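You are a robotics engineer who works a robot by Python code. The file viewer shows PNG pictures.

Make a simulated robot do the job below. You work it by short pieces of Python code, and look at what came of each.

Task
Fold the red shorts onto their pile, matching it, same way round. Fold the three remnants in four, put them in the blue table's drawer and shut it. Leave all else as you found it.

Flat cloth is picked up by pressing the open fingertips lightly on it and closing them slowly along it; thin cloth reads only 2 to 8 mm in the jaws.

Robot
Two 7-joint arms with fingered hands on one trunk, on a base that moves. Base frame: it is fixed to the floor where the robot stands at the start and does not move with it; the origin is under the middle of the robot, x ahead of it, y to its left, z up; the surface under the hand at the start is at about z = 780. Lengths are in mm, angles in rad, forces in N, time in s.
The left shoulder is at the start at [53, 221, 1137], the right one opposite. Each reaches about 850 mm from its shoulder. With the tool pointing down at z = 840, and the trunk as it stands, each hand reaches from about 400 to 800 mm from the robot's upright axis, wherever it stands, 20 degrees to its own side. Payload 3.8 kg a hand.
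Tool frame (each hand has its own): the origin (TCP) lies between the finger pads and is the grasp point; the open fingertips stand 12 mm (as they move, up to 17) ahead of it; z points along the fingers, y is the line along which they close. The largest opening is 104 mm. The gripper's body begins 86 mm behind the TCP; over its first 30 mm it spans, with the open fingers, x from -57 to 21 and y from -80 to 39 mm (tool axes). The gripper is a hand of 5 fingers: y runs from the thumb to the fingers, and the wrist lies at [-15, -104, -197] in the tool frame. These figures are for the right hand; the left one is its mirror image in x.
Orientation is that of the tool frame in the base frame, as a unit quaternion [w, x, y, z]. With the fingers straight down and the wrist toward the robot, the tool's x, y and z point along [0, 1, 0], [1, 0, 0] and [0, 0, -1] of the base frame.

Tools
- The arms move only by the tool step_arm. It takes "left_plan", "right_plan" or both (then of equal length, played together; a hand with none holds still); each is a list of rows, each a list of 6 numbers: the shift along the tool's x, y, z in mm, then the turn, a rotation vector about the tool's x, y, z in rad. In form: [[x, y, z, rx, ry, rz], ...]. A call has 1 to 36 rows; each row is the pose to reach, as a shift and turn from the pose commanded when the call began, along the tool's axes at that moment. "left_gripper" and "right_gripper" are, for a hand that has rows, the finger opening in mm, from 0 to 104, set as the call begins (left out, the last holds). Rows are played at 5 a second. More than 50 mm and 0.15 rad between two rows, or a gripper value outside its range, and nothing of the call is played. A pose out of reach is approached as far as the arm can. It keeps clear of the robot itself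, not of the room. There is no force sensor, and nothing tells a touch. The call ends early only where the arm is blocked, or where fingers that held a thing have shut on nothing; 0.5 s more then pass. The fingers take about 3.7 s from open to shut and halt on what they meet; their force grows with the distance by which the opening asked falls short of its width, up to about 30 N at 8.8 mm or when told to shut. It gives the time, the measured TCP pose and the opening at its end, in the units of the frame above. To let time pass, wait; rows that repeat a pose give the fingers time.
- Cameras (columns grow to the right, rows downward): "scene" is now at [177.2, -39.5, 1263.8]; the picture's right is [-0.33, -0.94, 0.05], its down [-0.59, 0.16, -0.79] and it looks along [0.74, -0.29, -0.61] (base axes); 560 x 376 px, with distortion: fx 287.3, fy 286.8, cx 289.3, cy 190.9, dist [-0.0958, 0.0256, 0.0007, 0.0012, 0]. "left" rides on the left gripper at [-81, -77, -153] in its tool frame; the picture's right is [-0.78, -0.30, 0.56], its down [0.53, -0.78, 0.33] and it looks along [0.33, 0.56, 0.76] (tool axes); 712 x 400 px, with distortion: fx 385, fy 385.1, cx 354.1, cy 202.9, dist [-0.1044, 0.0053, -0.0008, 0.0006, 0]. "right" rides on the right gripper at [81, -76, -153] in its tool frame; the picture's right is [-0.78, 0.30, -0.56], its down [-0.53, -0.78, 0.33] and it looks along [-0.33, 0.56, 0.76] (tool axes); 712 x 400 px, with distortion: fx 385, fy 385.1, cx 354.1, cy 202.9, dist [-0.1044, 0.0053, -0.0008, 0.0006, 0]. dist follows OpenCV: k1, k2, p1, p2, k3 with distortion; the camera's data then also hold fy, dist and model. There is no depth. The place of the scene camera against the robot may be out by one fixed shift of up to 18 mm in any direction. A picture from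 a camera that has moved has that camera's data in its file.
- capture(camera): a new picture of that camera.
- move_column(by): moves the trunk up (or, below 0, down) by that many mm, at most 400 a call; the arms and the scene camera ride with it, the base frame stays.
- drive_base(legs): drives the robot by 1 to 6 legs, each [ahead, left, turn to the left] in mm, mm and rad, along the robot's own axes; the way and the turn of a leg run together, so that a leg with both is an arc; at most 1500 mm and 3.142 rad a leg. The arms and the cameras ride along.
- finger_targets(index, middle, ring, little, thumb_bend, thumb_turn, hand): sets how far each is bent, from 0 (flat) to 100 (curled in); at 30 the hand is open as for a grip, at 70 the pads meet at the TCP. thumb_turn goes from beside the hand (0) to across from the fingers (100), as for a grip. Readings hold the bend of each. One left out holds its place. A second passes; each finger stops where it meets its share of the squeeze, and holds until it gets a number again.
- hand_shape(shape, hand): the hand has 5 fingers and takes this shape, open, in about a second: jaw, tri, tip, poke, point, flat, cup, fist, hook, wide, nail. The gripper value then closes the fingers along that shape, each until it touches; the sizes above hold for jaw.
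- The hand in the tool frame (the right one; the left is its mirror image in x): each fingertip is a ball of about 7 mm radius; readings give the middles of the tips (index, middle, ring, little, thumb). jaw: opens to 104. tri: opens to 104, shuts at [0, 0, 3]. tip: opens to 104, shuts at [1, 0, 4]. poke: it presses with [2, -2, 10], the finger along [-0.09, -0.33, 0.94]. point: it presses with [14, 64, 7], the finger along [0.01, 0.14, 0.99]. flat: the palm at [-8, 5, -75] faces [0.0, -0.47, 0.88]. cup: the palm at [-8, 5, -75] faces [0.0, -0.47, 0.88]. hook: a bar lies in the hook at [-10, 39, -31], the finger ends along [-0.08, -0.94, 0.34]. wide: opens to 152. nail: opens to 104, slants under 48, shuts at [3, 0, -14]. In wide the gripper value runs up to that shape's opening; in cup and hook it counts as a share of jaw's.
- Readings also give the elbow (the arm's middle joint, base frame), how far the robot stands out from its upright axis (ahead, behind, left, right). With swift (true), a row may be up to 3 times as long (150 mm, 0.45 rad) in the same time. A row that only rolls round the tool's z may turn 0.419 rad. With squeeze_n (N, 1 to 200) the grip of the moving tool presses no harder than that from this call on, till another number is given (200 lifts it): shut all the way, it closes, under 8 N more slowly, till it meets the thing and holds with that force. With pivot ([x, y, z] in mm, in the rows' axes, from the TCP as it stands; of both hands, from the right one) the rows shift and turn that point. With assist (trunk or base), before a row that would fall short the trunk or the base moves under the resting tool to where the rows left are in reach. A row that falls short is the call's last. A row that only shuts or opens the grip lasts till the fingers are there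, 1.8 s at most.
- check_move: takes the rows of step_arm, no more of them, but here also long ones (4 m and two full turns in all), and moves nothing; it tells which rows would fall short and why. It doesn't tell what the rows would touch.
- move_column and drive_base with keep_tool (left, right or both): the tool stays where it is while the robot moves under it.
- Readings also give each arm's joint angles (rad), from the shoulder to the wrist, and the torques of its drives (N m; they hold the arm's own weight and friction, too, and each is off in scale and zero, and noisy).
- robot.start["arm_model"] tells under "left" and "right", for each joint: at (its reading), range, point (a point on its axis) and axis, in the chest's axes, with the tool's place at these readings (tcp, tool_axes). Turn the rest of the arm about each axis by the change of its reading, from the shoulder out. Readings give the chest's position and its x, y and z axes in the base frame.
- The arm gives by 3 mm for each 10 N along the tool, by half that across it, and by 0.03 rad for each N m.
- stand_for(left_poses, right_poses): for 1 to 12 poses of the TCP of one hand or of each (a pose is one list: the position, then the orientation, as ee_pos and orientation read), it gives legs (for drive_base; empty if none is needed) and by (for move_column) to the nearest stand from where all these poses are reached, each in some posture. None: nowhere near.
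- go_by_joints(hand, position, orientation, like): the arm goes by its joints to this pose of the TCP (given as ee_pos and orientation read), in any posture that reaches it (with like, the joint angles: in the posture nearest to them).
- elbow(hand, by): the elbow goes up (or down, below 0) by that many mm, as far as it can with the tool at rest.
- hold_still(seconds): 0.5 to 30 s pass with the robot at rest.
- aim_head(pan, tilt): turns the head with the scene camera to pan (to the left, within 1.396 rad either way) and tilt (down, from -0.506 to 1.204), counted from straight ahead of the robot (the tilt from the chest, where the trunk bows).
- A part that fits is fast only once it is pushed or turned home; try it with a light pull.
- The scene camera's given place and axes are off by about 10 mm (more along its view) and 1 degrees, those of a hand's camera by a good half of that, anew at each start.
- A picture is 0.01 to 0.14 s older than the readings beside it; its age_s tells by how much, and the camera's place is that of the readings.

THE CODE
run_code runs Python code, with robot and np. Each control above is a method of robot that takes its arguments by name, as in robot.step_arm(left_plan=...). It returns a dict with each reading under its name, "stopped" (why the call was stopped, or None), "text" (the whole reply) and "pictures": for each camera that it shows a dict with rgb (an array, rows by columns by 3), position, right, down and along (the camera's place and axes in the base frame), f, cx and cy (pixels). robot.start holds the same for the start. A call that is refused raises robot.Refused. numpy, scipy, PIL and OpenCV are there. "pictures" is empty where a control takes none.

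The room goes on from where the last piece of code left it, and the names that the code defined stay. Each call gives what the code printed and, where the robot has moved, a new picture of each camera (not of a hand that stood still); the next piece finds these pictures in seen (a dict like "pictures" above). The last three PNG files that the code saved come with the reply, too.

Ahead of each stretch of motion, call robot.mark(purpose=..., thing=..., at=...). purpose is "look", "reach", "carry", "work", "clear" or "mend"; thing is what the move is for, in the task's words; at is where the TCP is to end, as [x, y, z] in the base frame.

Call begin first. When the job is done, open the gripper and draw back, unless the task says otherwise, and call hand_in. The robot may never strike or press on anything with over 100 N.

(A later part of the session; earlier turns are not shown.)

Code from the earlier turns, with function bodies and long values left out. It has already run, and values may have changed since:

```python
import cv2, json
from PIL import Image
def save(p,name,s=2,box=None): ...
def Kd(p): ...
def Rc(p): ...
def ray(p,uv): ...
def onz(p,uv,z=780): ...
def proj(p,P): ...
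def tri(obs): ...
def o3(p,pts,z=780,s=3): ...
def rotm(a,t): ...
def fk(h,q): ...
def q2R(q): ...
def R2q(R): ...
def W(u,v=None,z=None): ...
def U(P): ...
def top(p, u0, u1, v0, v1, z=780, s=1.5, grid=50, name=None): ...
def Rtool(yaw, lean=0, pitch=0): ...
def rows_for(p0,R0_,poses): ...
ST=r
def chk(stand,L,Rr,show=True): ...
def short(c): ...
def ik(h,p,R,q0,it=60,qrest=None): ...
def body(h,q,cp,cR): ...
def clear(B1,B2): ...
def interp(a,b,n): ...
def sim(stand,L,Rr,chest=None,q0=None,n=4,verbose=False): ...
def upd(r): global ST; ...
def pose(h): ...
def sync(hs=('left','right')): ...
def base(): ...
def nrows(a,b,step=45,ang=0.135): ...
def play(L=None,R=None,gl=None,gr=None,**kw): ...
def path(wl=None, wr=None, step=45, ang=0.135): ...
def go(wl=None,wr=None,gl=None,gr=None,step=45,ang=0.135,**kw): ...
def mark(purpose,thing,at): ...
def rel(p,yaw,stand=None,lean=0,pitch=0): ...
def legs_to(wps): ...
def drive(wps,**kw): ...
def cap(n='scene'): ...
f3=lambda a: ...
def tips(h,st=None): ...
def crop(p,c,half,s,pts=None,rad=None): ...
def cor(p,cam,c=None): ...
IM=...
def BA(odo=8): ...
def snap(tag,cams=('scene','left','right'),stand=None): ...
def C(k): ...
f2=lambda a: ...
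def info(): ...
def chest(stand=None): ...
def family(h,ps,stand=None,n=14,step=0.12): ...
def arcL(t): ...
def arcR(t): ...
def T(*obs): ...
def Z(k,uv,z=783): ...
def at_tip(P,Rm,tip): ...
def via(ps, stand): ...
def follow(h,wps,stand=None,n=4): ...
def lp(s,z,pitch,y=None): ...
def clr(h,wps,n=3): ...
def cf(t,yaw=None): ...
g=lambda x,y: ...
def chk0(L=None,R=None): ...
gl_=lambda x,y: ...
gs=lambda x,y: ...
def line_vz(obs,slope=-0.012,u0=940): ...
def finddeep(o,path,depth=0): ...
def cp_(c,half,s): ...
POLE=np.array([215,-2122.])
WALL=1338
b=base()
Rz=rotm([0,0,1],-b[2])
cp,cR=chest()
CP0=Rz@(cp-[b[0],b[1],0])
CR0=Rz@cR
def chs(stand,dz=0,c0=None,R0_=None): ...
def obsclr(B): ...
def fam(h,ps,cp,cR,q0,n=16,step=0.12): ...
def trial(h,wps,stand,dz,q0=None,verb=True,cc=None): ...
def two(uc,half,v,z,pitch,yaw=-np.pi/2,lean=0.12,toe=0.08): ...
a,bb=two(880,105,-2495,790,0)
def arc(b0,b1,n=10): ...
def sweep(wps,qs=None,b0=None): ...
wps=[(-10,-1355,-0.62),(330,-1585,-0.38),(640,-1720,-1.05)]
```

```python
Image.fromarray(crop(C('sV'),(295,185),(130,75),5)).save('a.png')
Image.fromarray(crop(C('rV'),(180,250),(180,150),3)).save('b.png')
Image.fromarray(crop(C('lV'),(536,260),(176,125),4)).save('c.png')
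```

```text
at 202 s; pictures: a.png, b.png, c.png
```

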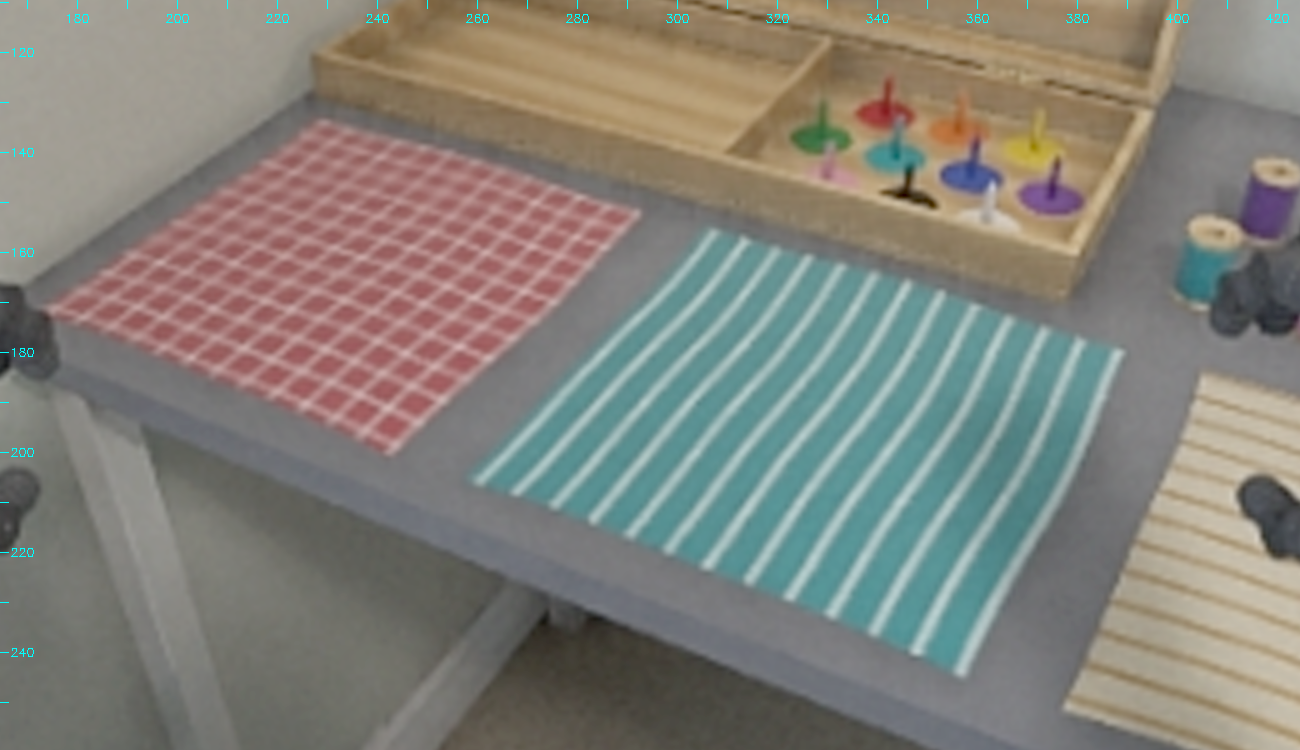

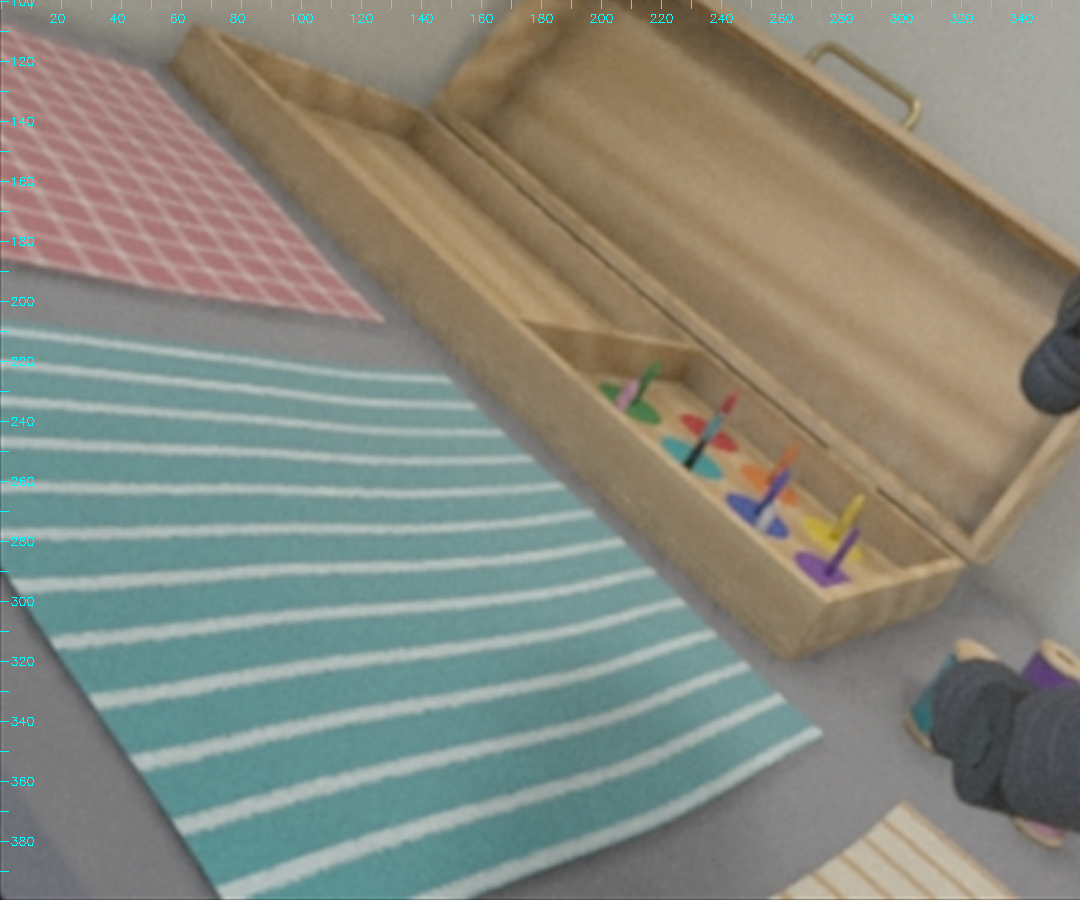

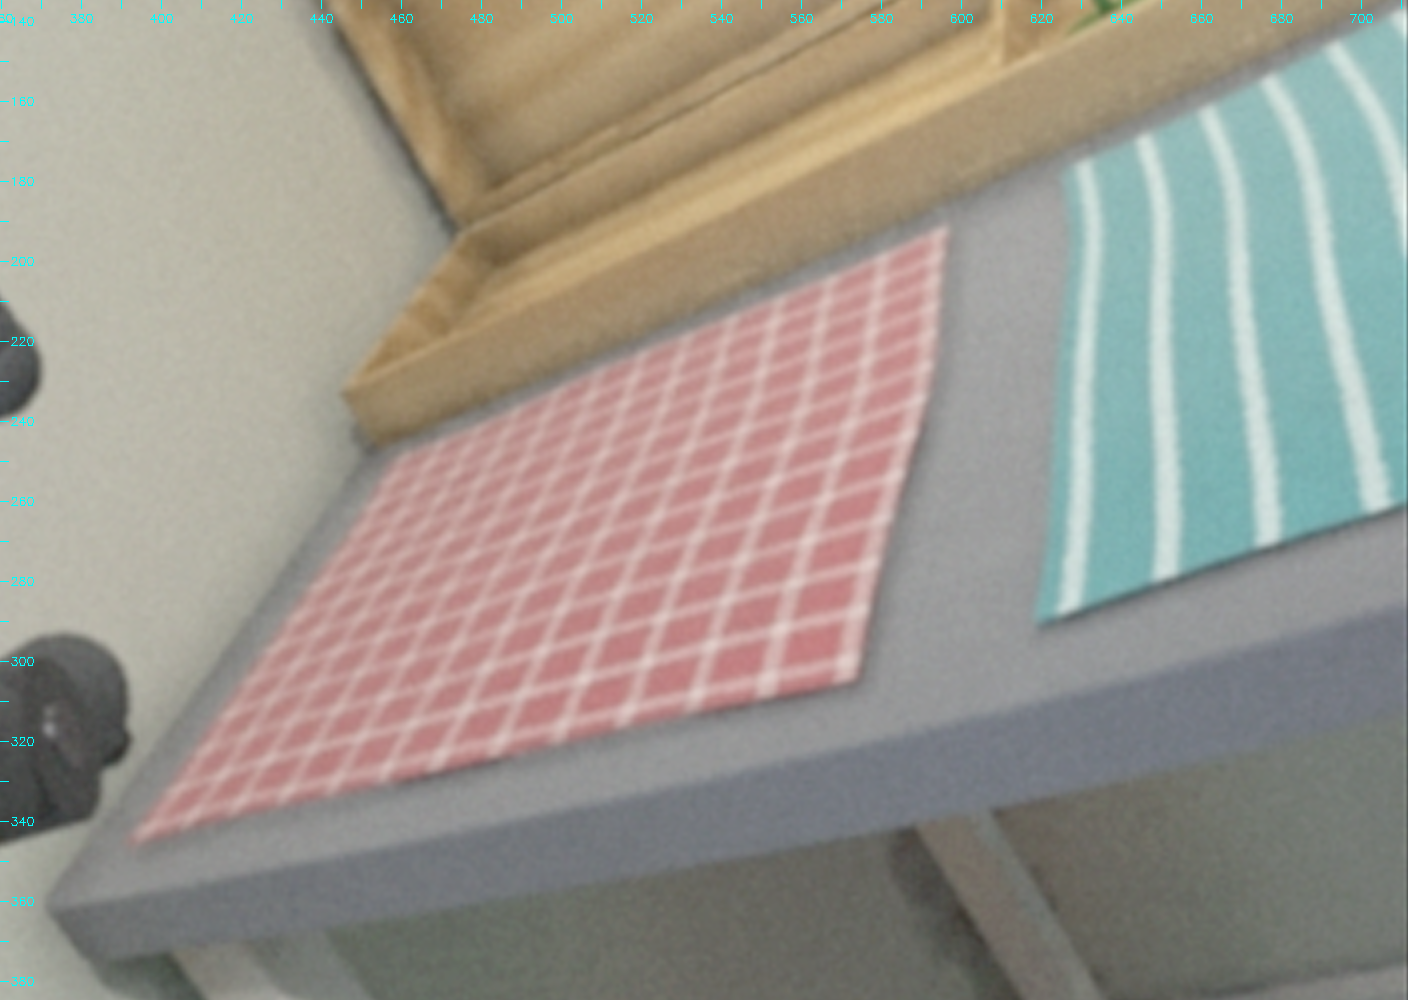

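```python
a_=cp_((295,185),(130,75),5);b_=cp_((180,250),(180,150),3);c_=cp_((536,260),(176,125),4)
def TT(n,a=None,b=None,c=None,tag='V'):
    o=[(k+tag,f(*x)) for k,f,x in(('s',a_,a),('r',b_,b),('l',c_,c)) if x is not None];print(n,*T(*o))
TT('red BL',(319,118),(148,72),(392,458))
TT('red BR',(642,211),(385,321),(948,226))
TT('red FR',(391,456),None,(859,681))
TT('red FL',(46,312),None,(128,843))
TT('teal BL',(708,228),(444,372),(1064,167))
TT('teal FL',(469,482),None,(1037,625))
TT('teal BR',(1125,351),(824,736))
TT('cream BL',(1201,372),(905,800))
TT('box FL top',(313,57),(195,24),(341,392))
TT('box FL bot',(316,93),(168,62),(371,447))
TT('box FR top',(1078,253),(828,598))
TT('box FR bot',(1066,297),(790,658))
print(Z('lV',c_(48,905),778))
```

```text
red BL [ 1311.1 -2539.5   769. ] [2.3, 3.5, 3.9]
red BR [ 1053.3 -2527.1   772.3] [1.4, 2.6, 1.6]
red FR [ 1059.  -2271.3   775.2] [0.1, 0.1]
red FL [ 1309.4 -2280.9   774.3] [3.3, 3.3]
teal BL [ 1010.5 -2529.4   773.1] [1.6, 1.9, 2.7]
teal FL [ 1018.6 -2277.    772.1] [1.7, 1.7]
teal BR [  758.5 -2523.8   771.5] [0.7, 0.7]
cream BL [  717.1 -2519.8   775.5] [0.3, 0.3]
box FL top [ 1328.7 -2562.5   801. ] [2.7, 3.7, 4.2]
box FL bot [ 1334.  -2564.5   770.4] [3.5, 3.3, 3.3]
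box FR top [  797.8 -2549.8   807. ] [1.1, 1.1]
box FR bot [  800.1 -2562.2   769. ] [0.5, 0.5]
[[ 1327.8 -2248.7   778. ]]
at 202 s; pictures: none, as the robot has not moved
```

```python
def toolview(k,h,x,name,st=None):
    p=C(k);P0,R0_=pose(h);ys=np.arange(-70,90,0.2);zs=np.arange(-100,25,0.2)
    G=np.stack([np.full((len(zs),len(ys)),x),*np.meshgrid(ys,zs)],-1).reshape(-1,3)
    uv=proj(p,W(P0+G@R0_.T)).reshape(len(zs),len(ys),2).astype(np.float32)
    im=cv2.remap(np.ascontiguousarray(p['rgb']),uv[...,0],uv[...,1],cv2.INTER_CUBIC);im=(255*(im/255.)**0.6).astype(np.uint8)
    for y in range(-70,90,10): cv2.line(im,((y+70)*5,0),((y+70)*5,625),(255,255,255),1);cv2.putText(im,str(y),((y+70)*5+2,12),0,0.4,(255,255,0),1)
    for z in range(-100,25,10): cv2.line(im,(0,(z+100)*5),(800,(z+100)*5),(255,255,255),1);cv2.putText(im,str(z),(2,(z+100)*5-2),0,0.4,(255,255,0),1)
    Image.fromarray(im).save(name)
toolview('rV','right',8,'a.png');toolview('lV','left',-8,'b.png');print(ST['right_fingertips'],ST['left_fingertips'])
```

```text
[[6.8, 28.9, 3.8], [-10.7, 29.2, 3.5], [-27.1, 30.8, -0.1], [-41.8, 31.2, -10.9], [0.3, -29.5, 3.0]] [[-5.8, 20.3, 3.2], [10.7, 21.5, 3.6], [27.5, 21.9, -0.5], [42.1, 23.3, -11.7], [-0.1, -21.6, 3.1]]
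at 202 s; pictures: a.png, b.png
```

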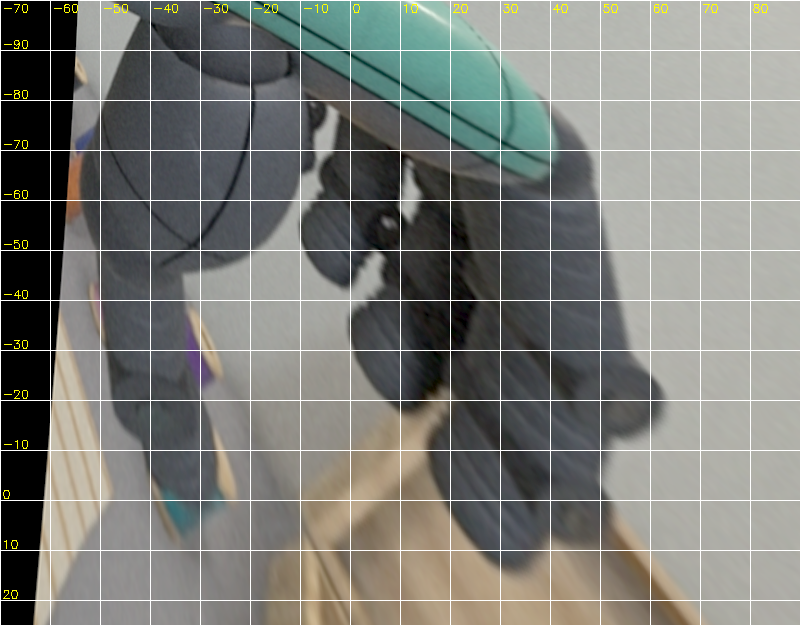

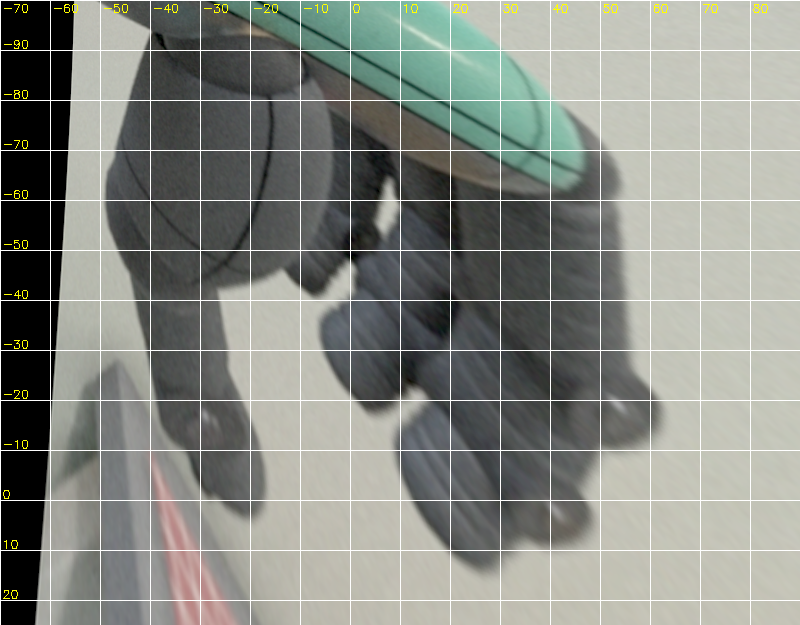

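```python
WALL=1342
def plan_trial(uc,stand,dz,sec,verb=True):
    W_=[two(uc,105,-2440,860,-0.2),two(uc,105,-2497,788,0),two(uc,105,-2400,860,-0.3),two(uc,105,-2305,805,-0.7),two(uc,105,-2265,850,-0.7)]
    q={}
    for i,h in enumerate(('left','right')): _,q[h]=trial(h,[w[i] for w in W_],stand,dz,verb=verb)
    s=-1 if sec=='left' else 1;yw=np.pi if sec=='left' else 0
    W2=[([uc+s*112,-2335,850],Rtool(yw,0,-0.1)),([uc+s*112,-2335,790],Rtool(yw)),([uc,-2335,870],Rtool(yw,0,-0.3)),([uc-s*90,-2335,815],Rtool(yw,0,-0.7)),([uc-s*135,-2335,850],Rtool(yw,0,-0.7))]
    print(' second');trial(sec,W2,stand,dz,q0=q[sec])
for uc,stand,sec in[(596,(735,-1830,-1.8),'left'),(887,(740,-1840,-1.42),'right'),(887,(740,-1840,-1.42),'left')]:
    print(uc,stand);plan_trial(uc,stand,0,sec,verb=sec=='right' or uc<600)
```

```text
596 (735, -1830, -1.8)
  left [  701. -2440.   860.] e 0 elbow [ 1008. -2127.   929.] wall,pole [262. 426.] worst [214. 426.] [ 0.77  0.46 -0.72  1.81  0.15 -1.35  0.97]
  left [  701. -2497.   788.] e 0 elbow [  967. -2152.   946.] wall,pole [303. 469.] worst [264. 469.] [ 0.9   0.33 -0.72  1.32  0.34 -1.19  0.79]
  left [  701. -2400.   860.] e 0 elbow [ 1028. -2103.   916.] wall,pole [242. 405.] worst [202. 405.] [ 0.66  0.51 -0.77  1.99 -0.01 -1.37  1.08]
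  left [  701. -2305.   805.] e 0 elbow [ 1061. -2017.   884.] wall,pole [209. 376.] worst [201. 376.] [ 0.31  0.58 -1.04  2.1  -0.88 -1.27  1.53]
  left [  701. -2265.   850.] e 0 elbow [ 1064. -2008.   883.] wall,pole [206. 376.] worst [199. 376.] [ 0.28  0.58 -1.07  2.29 -0.9  -1.4   1.41]
  right [  491. -2440.   860.] e 0 elbow [  350. -1996.   952.] wall,pole [764.  93.] worst [702.  27.] [ 0.87  0.48 -0.66  1.55  0.63 -1.03  0.36]
  right [  491. -2497.   788.] e 0 elbow [  414. -2068.   990.] wall,pole [764. 114.] worst [725.  74.] [ 1.12  0.2  -0.73  0.86  0.75 -0.96  0.09]
  right [  491. -2400.   860.] e 0 elbow [  327. -1947.   937.] wall,pole [764. 111.] worst [690.  46.] [ 0.71  0.6  -0.63  1.79  0.54 -0.96  0.47]
  right [  491. -2305.   805.] e 0 elbow [  360. -1784.   889.] wall,pole [760. 158.] worst [717. 135.] [-0.02  0.6  -0.35  2.06 -0.13 -0.36  0.75]
  right [  491. -2265.   850.] e 0 elbow [  342. -1750.   910.] wall,pole [760. 164.] worst [697. 154.] [-0.16  0.69 -0.25  2.28 -0.1  -0.45  0.78]
 second
  left [  484. -2335.   850.] e 0 elbow [  902. -2203.  1032.] wall,pole [353. 278.] worst [353. 278.] [ 1.33  0.18 -1.28  1.21  1.45 -0.94 -0.48]
  left [  484. -2335.   790.] e 0 elbow [  877. -2194.  1021.] wall,pole [353. 273.] worst [353. 273.] [ 1.29  0.09 -1.35  1.05  1.42 -0.93 -0.53]
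  left [  596. -2335.   870.] e 0 elbow [ 1035. -2179.  1011.] wall,pole [235. 378.] worst [227. 378.] [ 1.15  0.62 -1.14  1.62  1.63 -0.84 -0.65]
  left [  686. -2335.   815.] e 0 elbow [ 1095. -2095.   950.] wall,pole [175. 469.] worst [157. 469.] [ 0.64  0.77 -0.77  1.55  2.24 -0.83 -1.5 ]
  left [  731. -2335.   850.] e 0 elbow [ 1128. -2084.   973.] wall,pole [142. 509.] worst [125. 509.] [ 0.61  0.91 -0.69  1.65  2.31 -0.88 -1.47]
887 (740, -1840, -1.42)
  left [  992. -2440.   860.] e 0 elbow [ 1178. -2005.   995.] wall,pole [ 92. 699.] worst [ 65. 640.] [ 0.96  0.76 -0.87  1.67  0.74 -0.92  0.58]
  left [  992. -2497.   788.] e 0 elbow [ 1110. -2075.   999.] wall,pole [160. 727.] worst [139. 640.] [ 1.13  0.46 -0.96  1.07  0.92 -0.92  0.27]
  left [  992. -2400.   860.] e 0 elbow [ 1203. -1961.   995.] wall,pole [ 67. 686.] worst [ 42. 664.] [ 0.82  0.91 -0.84  1.89  0.59 -0.83  0.75]
  left [  992. -2305.   805.] e 0 elbow [ 1182. -1812.   943.] wall,pole [ 88. 667.] worst [ 26. 667.] [-0.05  0.89 -0.43  2.12 -0.6  -0.44  1.45]
  left [  992. -2265.   850.] e 0 elbow [ 1208. -1787.   986.] wall,pole [ 62. 667.] worst [ 15. 667.] [-0.25  1.05 -0.27  2.35 -0.57 -0.53  1.51]
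  right [  782. -2440.   860.] e 0 elbow [  534. -2082.   889.] wall,pole [473. 229.] worst [473. 130.] [ 0.62  0.12 -0.52  1.76 -0.07 -1.36  0.68]
  right [  782. -2497.   788.] e 0 elbow [  560. -2123.   922.] wall,pole [473. 253.] worst [473. 182.] [ 0.81  0.05 -0.47  1.27  0.1  -1.22  0.57]
  right [  782. -2400.   860.] e 0 elbow [  516. -2046.   870.] wall,pole [473. 219.] worst [473. 114.] [ 0.48  0.17 -0.58  1.95 -0.21 -1.33  0.76]
  right [  782. -2305.   805.] e 0 elbow [  464. -1925.   852.] wall,pole [469. 226.] worst [469. 109.] [ 0.04  0.3  -0.8   2.06 -1.04 -0.99  1.3 ]
  right [  782. -2265.   850.] e 0 elbow [  461. -1905.   853.] wall,pole [469. 236.] worst [469. 108.] [-0.03  0.3  -0.86  2.24 -1.06 -1.1   1.18]
 second
  right [  999. -2335.   850.] e 0 elbow [  597. -2177.  1000.] wall,pole [283. 286.] worst [283. 275.] [ 1.18 -0.01 -1.05  1.13  1.22 -1.08 -0.55]
  right [  999. -2335.   790.] e 0 elbow [  621. -2167.   996.] wall,pole [276. 294.] worst [276. 288.] [ 1.17 -0.09 -1.12  0.95  1.19 -1.05 -0.61]
  right [  887. -2335.   870.] e 0 elbow [  472. -2154.   962.] wall,pole [406. 167.] worst [406. 145.] [ 0.97  0.4  -0.89  1.57  1.41 -1.04 -0.66]
  right [  797. -2335.   815.] e 0 elbow [  415. -2071.   910.] wall,pole [510. 115.] worst [510.  61.] [ 0.56  0.54 -0.58  1.52  1.93 -0.98 -1.37]
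  right [  752. -2335.   850.] e 0 elbow [  382. -2064.   925.] wall,pole [555.  85.] worst [555.  27.] [ 0.53  0.66 -0.5   1.62  2.   -1.04 -1.32]
887 (740, -1840, -1.42)
 second
  left [  775. -2335.   850.] e 0 elbow [ 1115. -2108.  1091.] wall,pole [155. 526.] worst [155. 526.] [ 1.56  0.48 -1.63  1.44  2.06 -0.92 -1.01]
  left [  775. -2335.   790.] e 0 elbow [ 1094. -2116.  1076.] wall,pole [176. 520.] worst [175. 520.] [ 1.52  0.4  -1.72  1.35  1.98 -0.88 -1.  ]
  left [  887. -2335.   870.] e 0 elbow [ 1179. -2053.  1075.] wall,pole [ 91. 642.] worst [ 90. 642.] [ 1.44  0.76 -1.47  1.42  2.31 -1.08 -1.36]
  left [  977. -2335.   815.] e 0 elbow [ 1161. -2043.  1016.] wall,pole [100. 727.] worst [100. 727.] [ 1.17  0.68 -1.3   0.87  2.66 -1.48 -1.9 ]
  left [ 1022. -2335.   850.] e 0 elbow [ 1172. -2041.  1033.] wall,pole [ 55. 727.] worst [ 55. 727.] [ 1.23  0.73 -1.29  0.82  2.67 -1.59 -1.87]
at 202 s; pictures: none, as the robot has not moved
```

```python
sC=(735,-1830,-1.79);sweep([sC])
mark('reach','cream remnant',rel((520,-200,950),0,sC)[0])
r=drive([sC])
snap('W')
save(IM['sW'][0],'a.png',2.5)
im=top(C('sW'),380,1100,-2700,-2180,z=776,s=1.8,grid=50,name='b.png')
```

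```text
(735, -1830, -1.79) wall,pole,post,table(axis),lampfoot(axis),lowest [  95.  145. 1093.  523.  430.  817.]
base [  740.06 -1831.48    -1.77] stands out [560.0, 380.0, 540.0, 450.0]
at 205 s; pictures: scene, right, left, a.png, b.png
```

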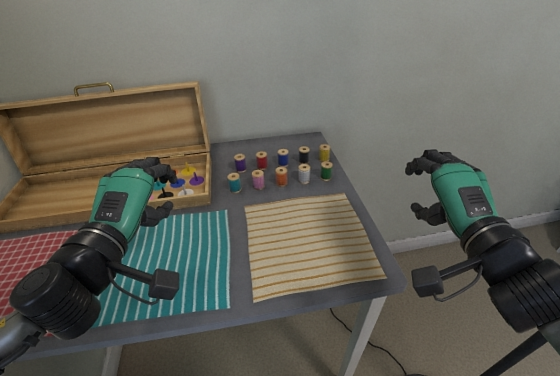

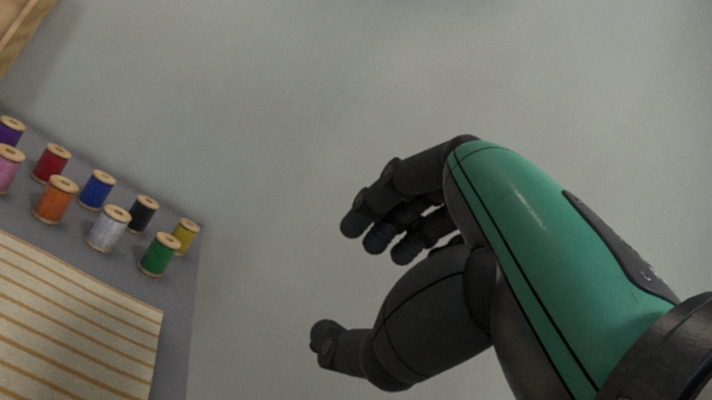

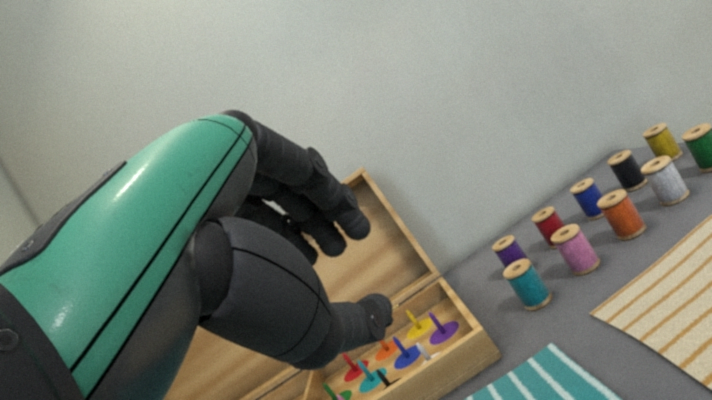

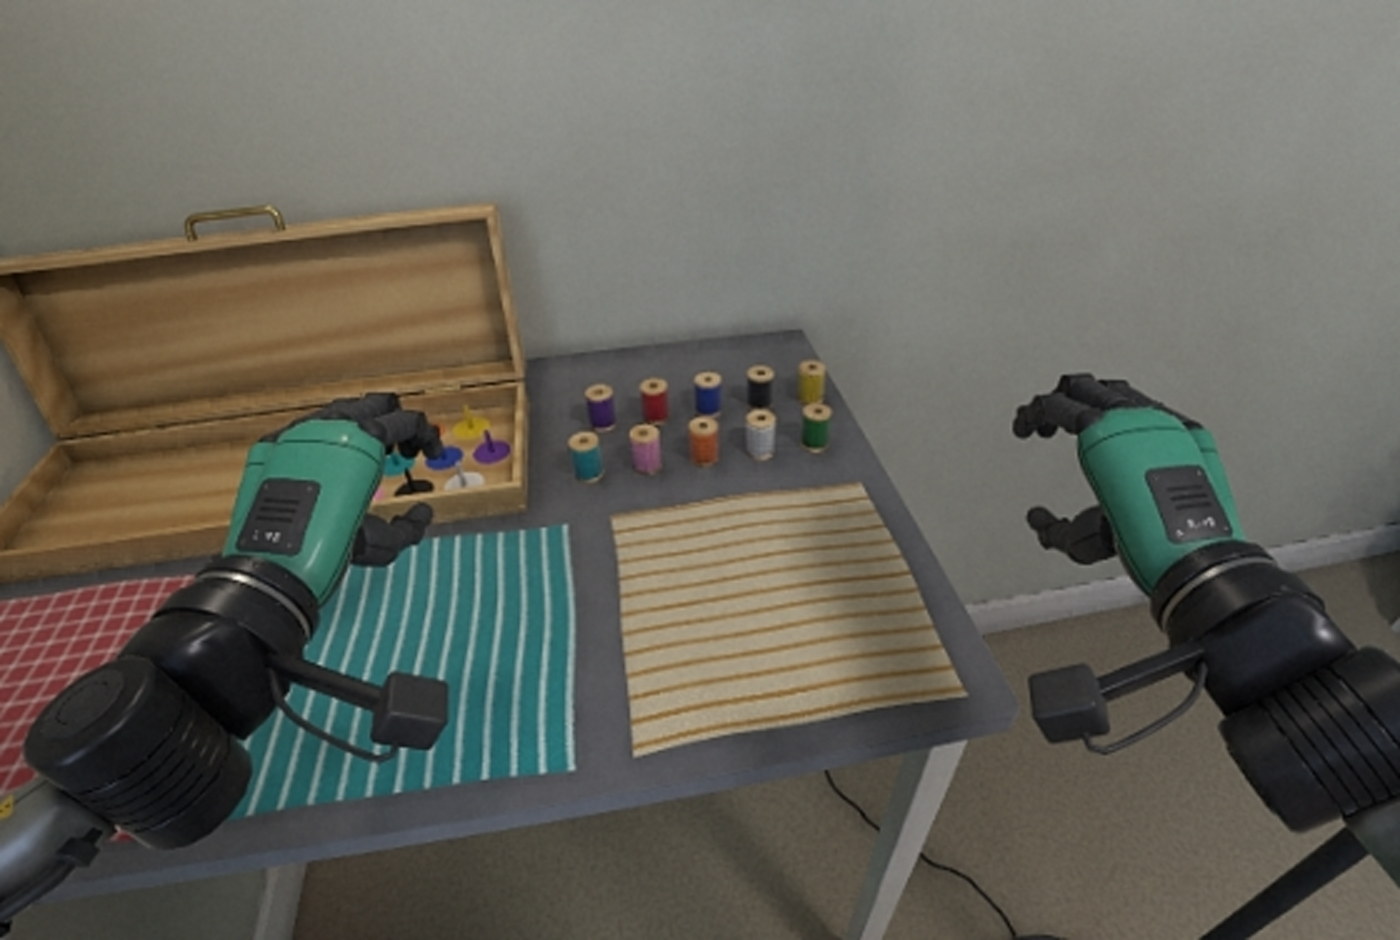

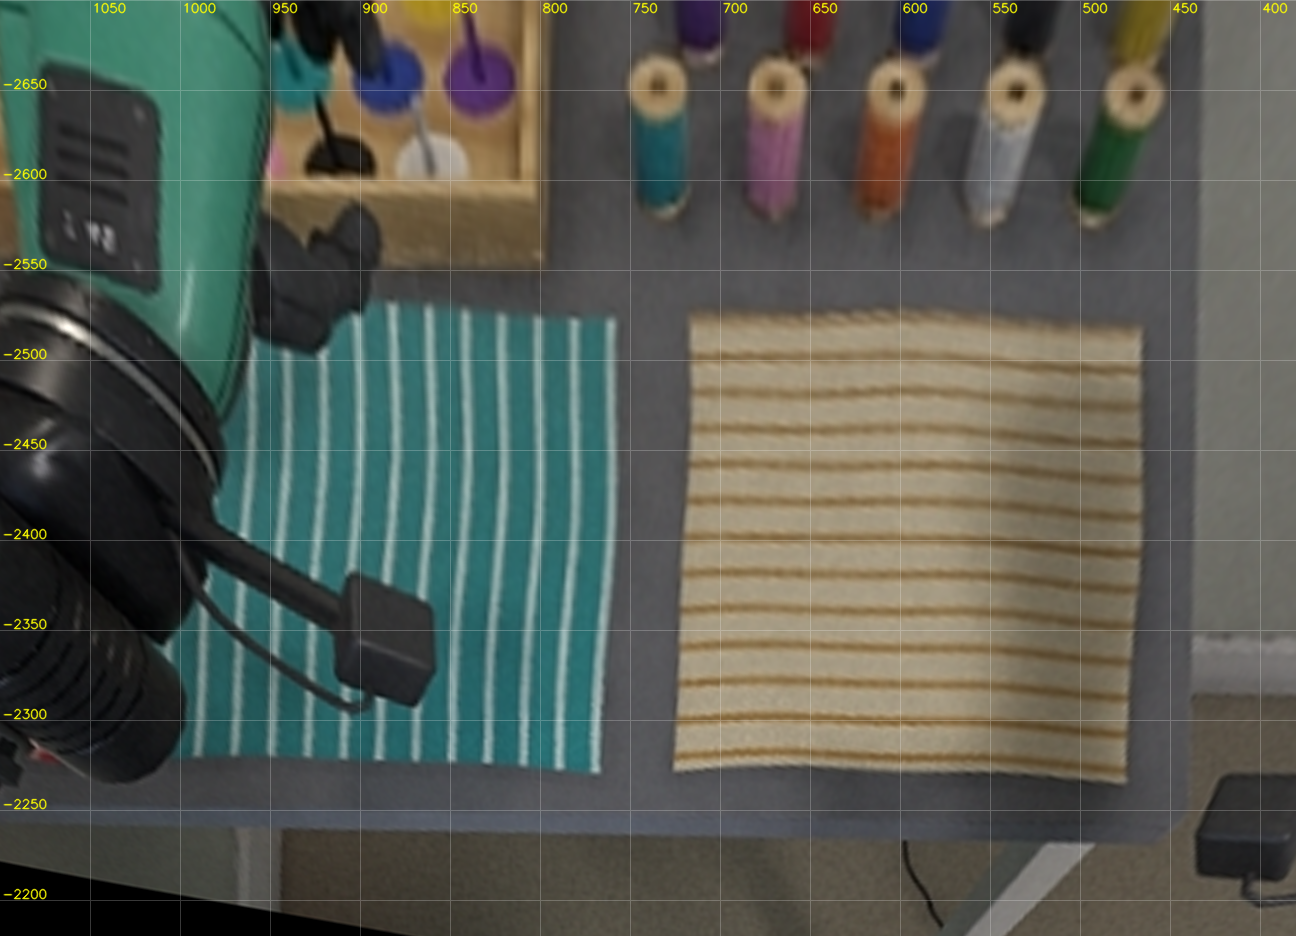

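```python
class Cl:
    def __init__(s,BL,BR,FL,FR):
        s.BL,s.BR,s.FL,s.FR=[np.array([*x[:2],0.]) for x in(BL,BR,FL,FR)]
        s.B=(s.BL+s.BR)/2;s.F=(s.FL+s.FR)/2;s.len=np.linalg.norm(s.B-s.F)
        f=(s.B-s.F)/s.len;n=(s.BL-s.BR+s.FL-s.FR);n/=np.linalg.norm(n);f=f+np.array([n[1],-n[0],0]);s.f=f/np.linalg.norm(f);s.yaw=np.arctan2(s.f[1],s.f[0])
    def two(s,d,z,pitch=0,half=105,**k):   # d: distance of the TCP from the far edge toward the robot
        c=s.B+(s.F-s.B)*d/s.len;return two(c[0],half,c[1],z,pitch,yaw=s.yaw,**k)
cr=Cl((716,-2526),(466,-2518),(725,-2272),(474,-2265));print(cr.yaw,cr.len)
W_=[cr.two(70,885,-0.35),cr.two(15,822,0)]
L,R=path([w[0] for w in W_],[w[1] for w in W_],step=[45,30]);c=chk0(L,R);print(c,len(L))
follow('left',[w[0] for w in W_]);follow('right',[w[1] for w in W_])
assert c=='OK'
mark('reach','cream remnant',W_[-1][1][0])
r=play(L,R,gl=28,gr=28)
snap('X');info()
```

```text
-1.6025209231366808 253.64246489892028
OK 8
[  698. -2455.   885.] e 0 elbow [ 1011. -2123.   927.] wrist [  749. -2294.  1032.] [ 0.78  0.42 -0.75  1.81  0.03 -1.27  0.97]
[  696. -2510.   822.] e 0 elbow [  957. -2164.   963.] wrist [  746. -2411.  1016.] [ 1.    0.26 -0.72  1.26  0.38 -1.22  0.71]
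[  488. -2449.   885.] e 0 elbow [  344. -1984.   945.] wrist [  448. -2285.  1032.] [ 0.79  0.55 -0.6   1.67  0.52 -0.94  0.46]
[  487. -2504.   822.] e 0 elbow [  405. -2075.   997.] wrist [  443. -2401.  1016.] [ 1.13  0.27 -0.71  0.96  0.75 -1.04  0.16]
left at [  695.7 -2508.9   822.9] err [-0.7  1.5  0.9] rot 0.004 gap 28.2 elbow [  954. -2162.   961.]
right at [  486.3 -2502.6   823. ] err [-0.2  1.1  1. ] rot 0.006 gap 30.6 elbow [  410. -2074.   993.]
left tq [16.1, -0.34, 5.29, 5.59, -0.63, 0.66, 0.08] bend [59.0, 59.0, 59.0, 60.0, 59.0, 100.0] tipz [813.3 811.  813.  822.4 812.9]
right tq [17.54, 1.28, 3.89, 6.06, -0.11, 0.9, 0.05] bend [60.0, 59.0, 59.0, 59.0, 58.0, 100.0] tipz [812.8 810.3 812.9 822.7 814. ]
at 207 s; pictures: scene, right, left
```

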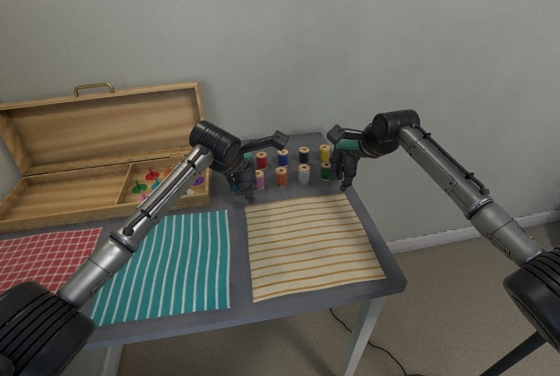

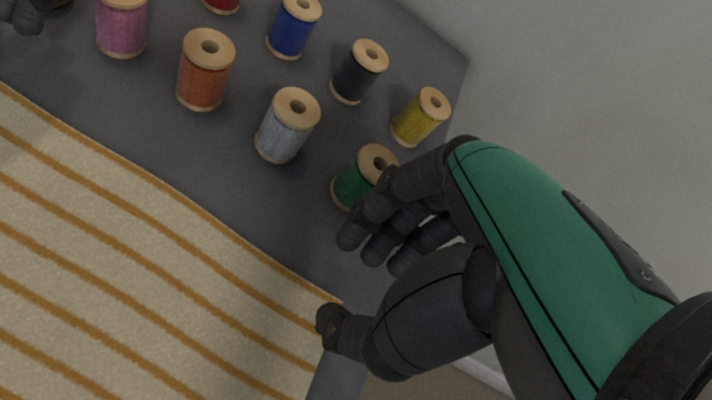

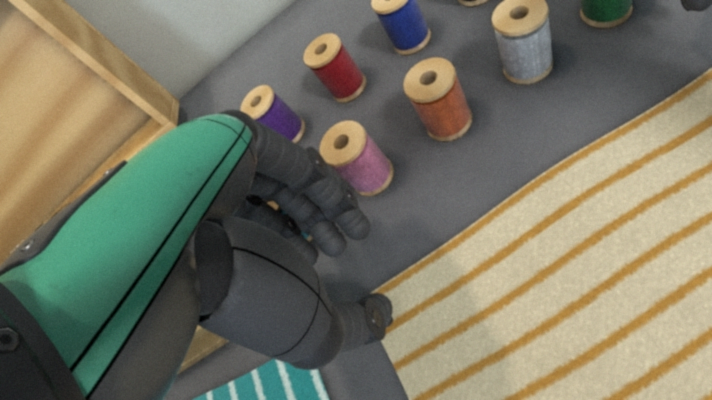

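```python
for n,o in[('orange top',(('rX',(210,46)),('lX',(428,77)))),('white top',(('rX',(298,106)),('lX',(519,12)))),('orange foot',(('rX',(199.5,101)),('lX',(450,127))))]:
    print(n,*T(*o))
def both(tag,u0,u1,v0,v1,z,s=2.2,cams='lr',name='a.png',grid=25):
    ims=[top(C(c+tag),u0,u1,v0,v1,z=z,s=s,grid=grid) for c in cams];Image.fromarray(np.vstack(ims)).save(name)
both('X',420,780,-2620,-2400,777,s=2.6)
print(U(tips('left')).round(1),U(tips('right')).round(1))
# height by matching the stripes between the two hand cameras and the scene
def hmatch(k1,k2,u0,u1,v0,v1,zs):
    out=[]
    for z in zs:
        a=top(C(k1),u0,u1,v0,v1,z=z,s=1,grid=0).astype(float).mean(2);b=top(C(k2),u0,u1,v0,v1,z=z,s=1,grid=0).astype(float).mean(2)
        a-=cv2.GaussianBlur(a,(0,0),8);b-=cv2.GaussianBlur(b,(0,0),8);out.append((a*b).sum()/np.sqrt((a*a).sum()*(b*b).sum()))
    return zs[int(np.argmax(out))],round(max(out),2)
print(hmatch('lX','sX',560,690,-2530,-2460,np.arange(765,790)),hmatch('rX','sX',500,620,-2530,-2460,np.arange(765,790)))
```

```text
orange top [  612.6 -2584.7   815.6] [0.2, 0.2]
white top [  552.5 -2583.5   815.2] [0.6, 0.6]
orange foot [  613.1 -2589.5   758.8] [0.4, 0.4]
[[  687.3 -2528.3   820.3]
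 [  703.4 -2531.4   818. ]
 [  720.4 -2533.7   820. ]
 [  736.  -2536.9   829.4]
 [  697.7 -2487.3   819.9]] [[  493.7 -2524.3   819.8]
 [  476.  -2523.9   817.3]
 [  461.3 -2525.4   819.9]
 [  444.2 -2529.2   829.7]
 [  485.2 -2480.5   821. ]]
(np.int64(788), np.float64(0.83)) (np.int64(787), np.float64(0.83))
at 207 s; pictures: a.png
```

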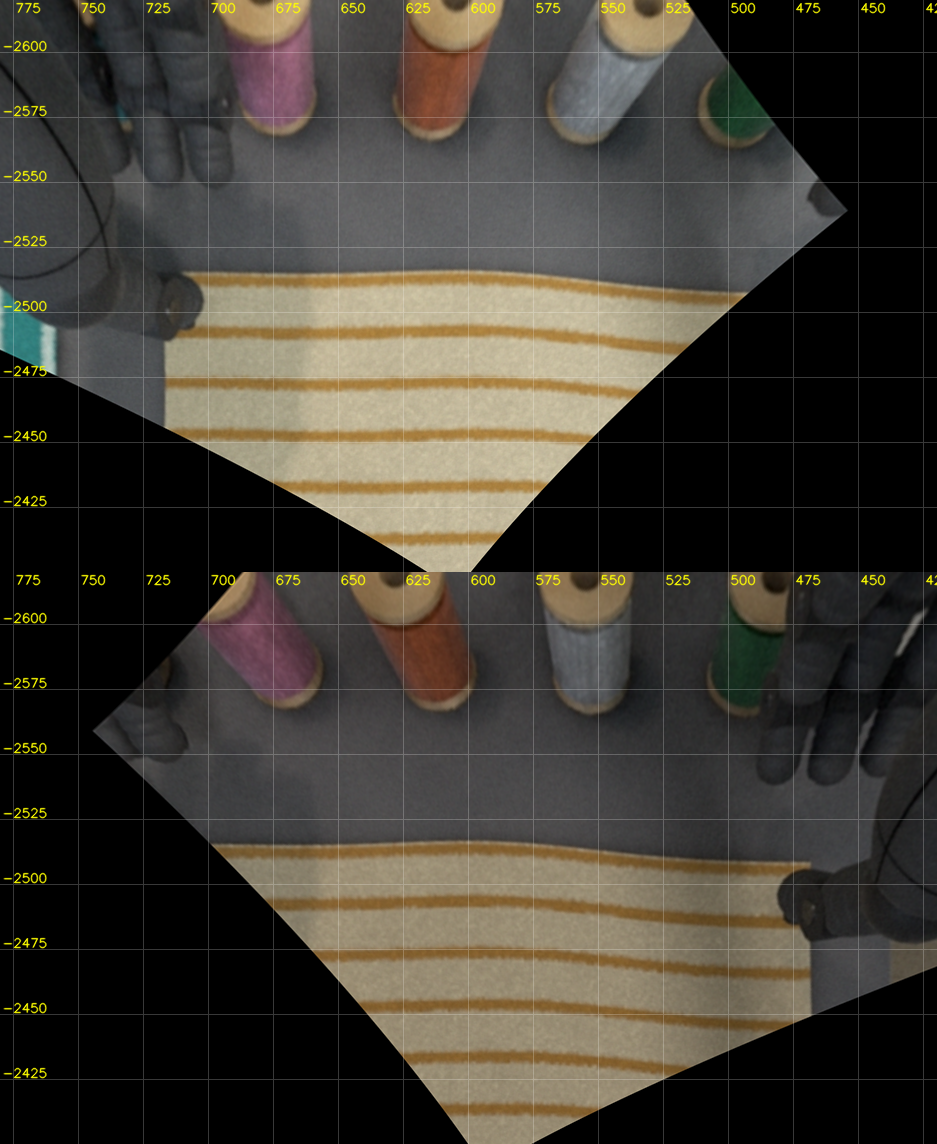

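```python
cr=Cl((716.5,-2516),(468.5,-2509),(725,-2265),(476,-2258))
W_=[cr.two(15,800),cr.two(15,791),cr.two(15,787)]
mark('reach','cream remnant',W_[-1][1][0])
r=play([w[0] for w in W_],[w[1] for w in W_]);info()
```

```text
left at [  697.8 -2500.8   789.8] err [-0.1 -0.1  2.8] rot 0.005 gap 28.3 elbow [  958. -2150.   947.]
right at [  487.7 -2494.1   788.6] err [-0.3  0.3  1.6] rot 0.006 gap 29.1 elbow [  410. -2064.   977.]
left tq [13.14, -0.61, 3.93, 4.76, -0.14, 0.27, 0.11] bend [59.0, 60.0, 59.0, 60.0, 59.0, 100.0] tipz [780.4 778.9 780.1 789.6 779.6]
right tq [15.59, 0.73, 3.35, 5.41, 0.05, 0.38, 0.09] bend [60.0, 60.0, 59.0, 59.0, 59.0, 100.0] tipz [778.5 775.9 778.7 788.6 778. ]
at 208 s; pictures: scene, right, left
```

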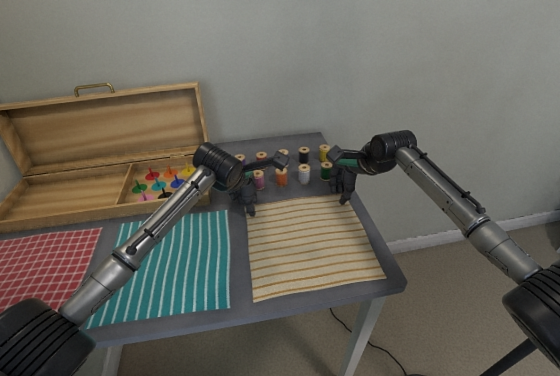

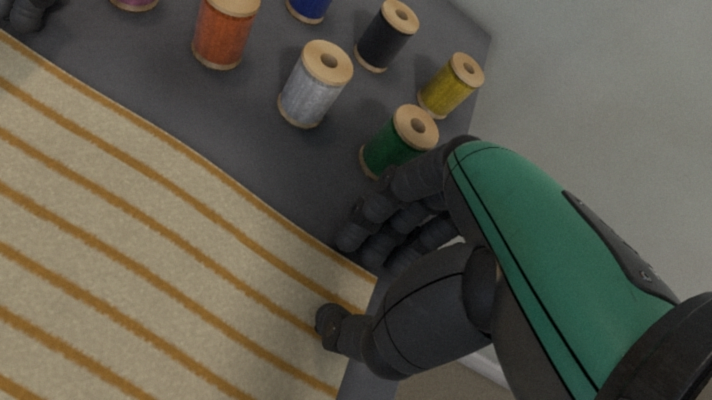

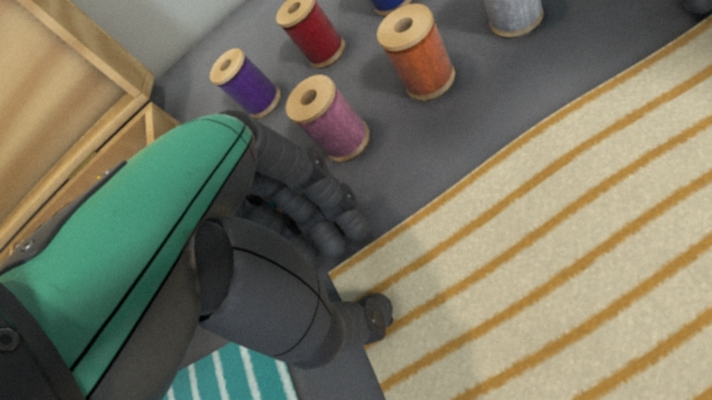

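```python
snap('Y')
ds=[16,18.5,21,24,26.5,28,28]
L=[cr.two(d_,787)[0] for d_ in ds];R=[cr.two(d_,785.5)[1] for d_ in ds]
mark('work','cream remnant',R[-1][0])
r=play(L,R,gl=0,gr=0);info();snap('Z')
save(IM['lZ'][0],'a.png',3,(200,120,560,400));save(IM['rZ'][0],'b.png',3,(150,120,510,400))
```

```text
left at [  698.  -2487.3   789. ] err [-0.4  0.4  2. ] rot 0.004 gap 0.0 elbow [  965. -2144.   941.]
right at [  489.  -2481.2   787.6] err [0.5 0.1 2.1] rot 0.005 gap 0.0 elbow [  402. -2052.   967.]
left tq [13.77, -0.8, 4.77, 4.59, -0.22, 0.23, -0.02] bend [70.0, 71.0, 71.0, 71.0, 70.0, 100.0] tipz [778.3 778.2 778.2 789.6 780. ]
right tq [15.11, 2.02, 3.68, 5.15, -0.1, 0.28, 0.0] bend [69.0, 71.0, 71.0, 71.0, 70.0, 100.0] tipz [776.6 776.5 777.3 787.3 778. ]
at 210 s; pictures: scene, right, left, a.png, b.png
```

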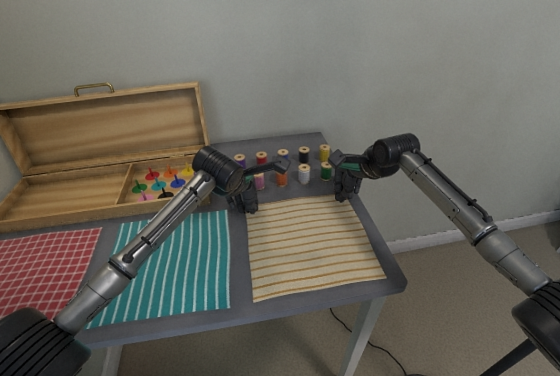

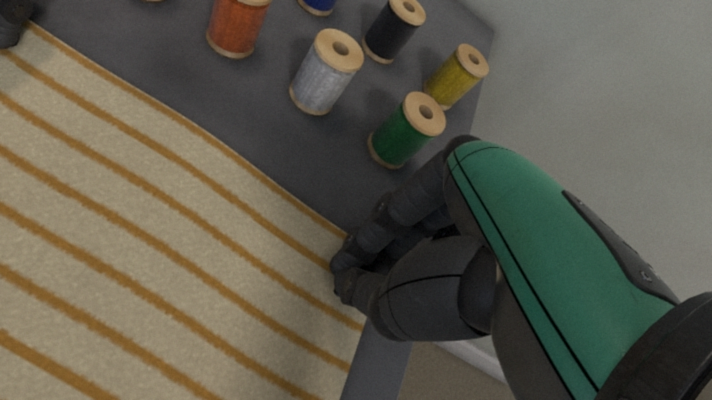

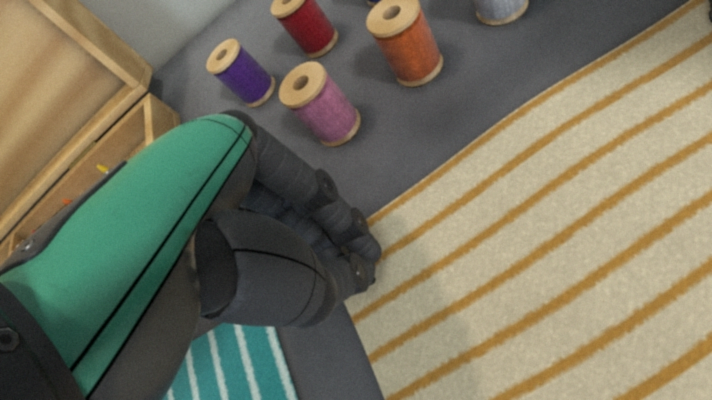

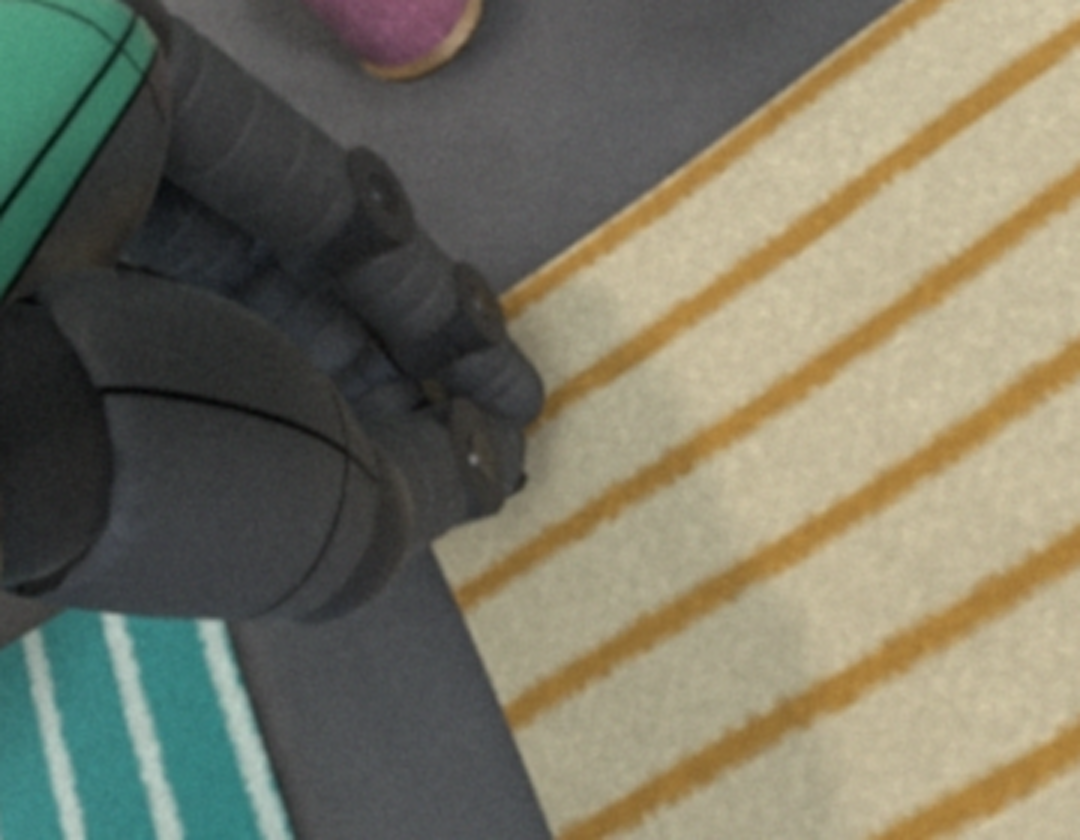

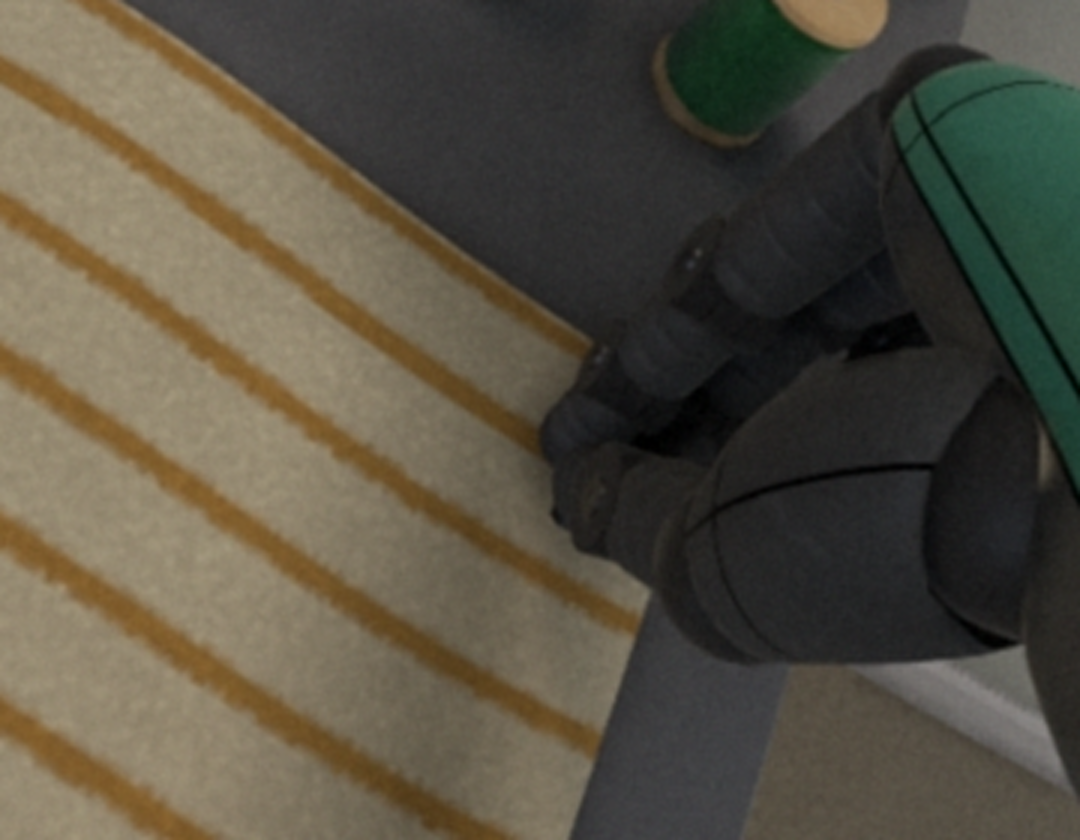

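```python
ims=[top(C(k),420,780,-2560,-2420,z=777,s=2.6,grid=25) for k in('lY','lZ','rY','rZ')];Image.fromarray(np.vstack(ims)).save('a.png')
Image.fromarray(crop(C('lY'),(350,270),(70,70),7)).save('b.png')
Image.fromarray(crop(C('rZ'),(30,30),(40,40),9)).save('c.png')
print(U(tips('left')).round(1),U(tips('right')).round(1),ST['left_fingertips'])
```

```text
[[  691.  -2493.4   785.3]
 [  707.4 -2492.2   785.2]
 [  724.7 -2494.2   785.2]
 [  740.5 -2497.    796.6]
 [  698.9 -2486.5   787. ]] [[  493.9 -2486.1   783.6]
 [  477.9 -2485.6   783.5]
 [  461.8 -2486.6   784.3]
 [  446.4 -2489.6   794.3]
 [  488.  -2480.6   785. ]] [[-5.8, 6.9, 4.4], [10.3, 3.8, 2.6], [27.6, 3.9, 0.6], [42.2, 4.9, -12.6], [1.1, -0.9, 1.9]]
at 210 s; pictures: a.png, b.png, c.png
```

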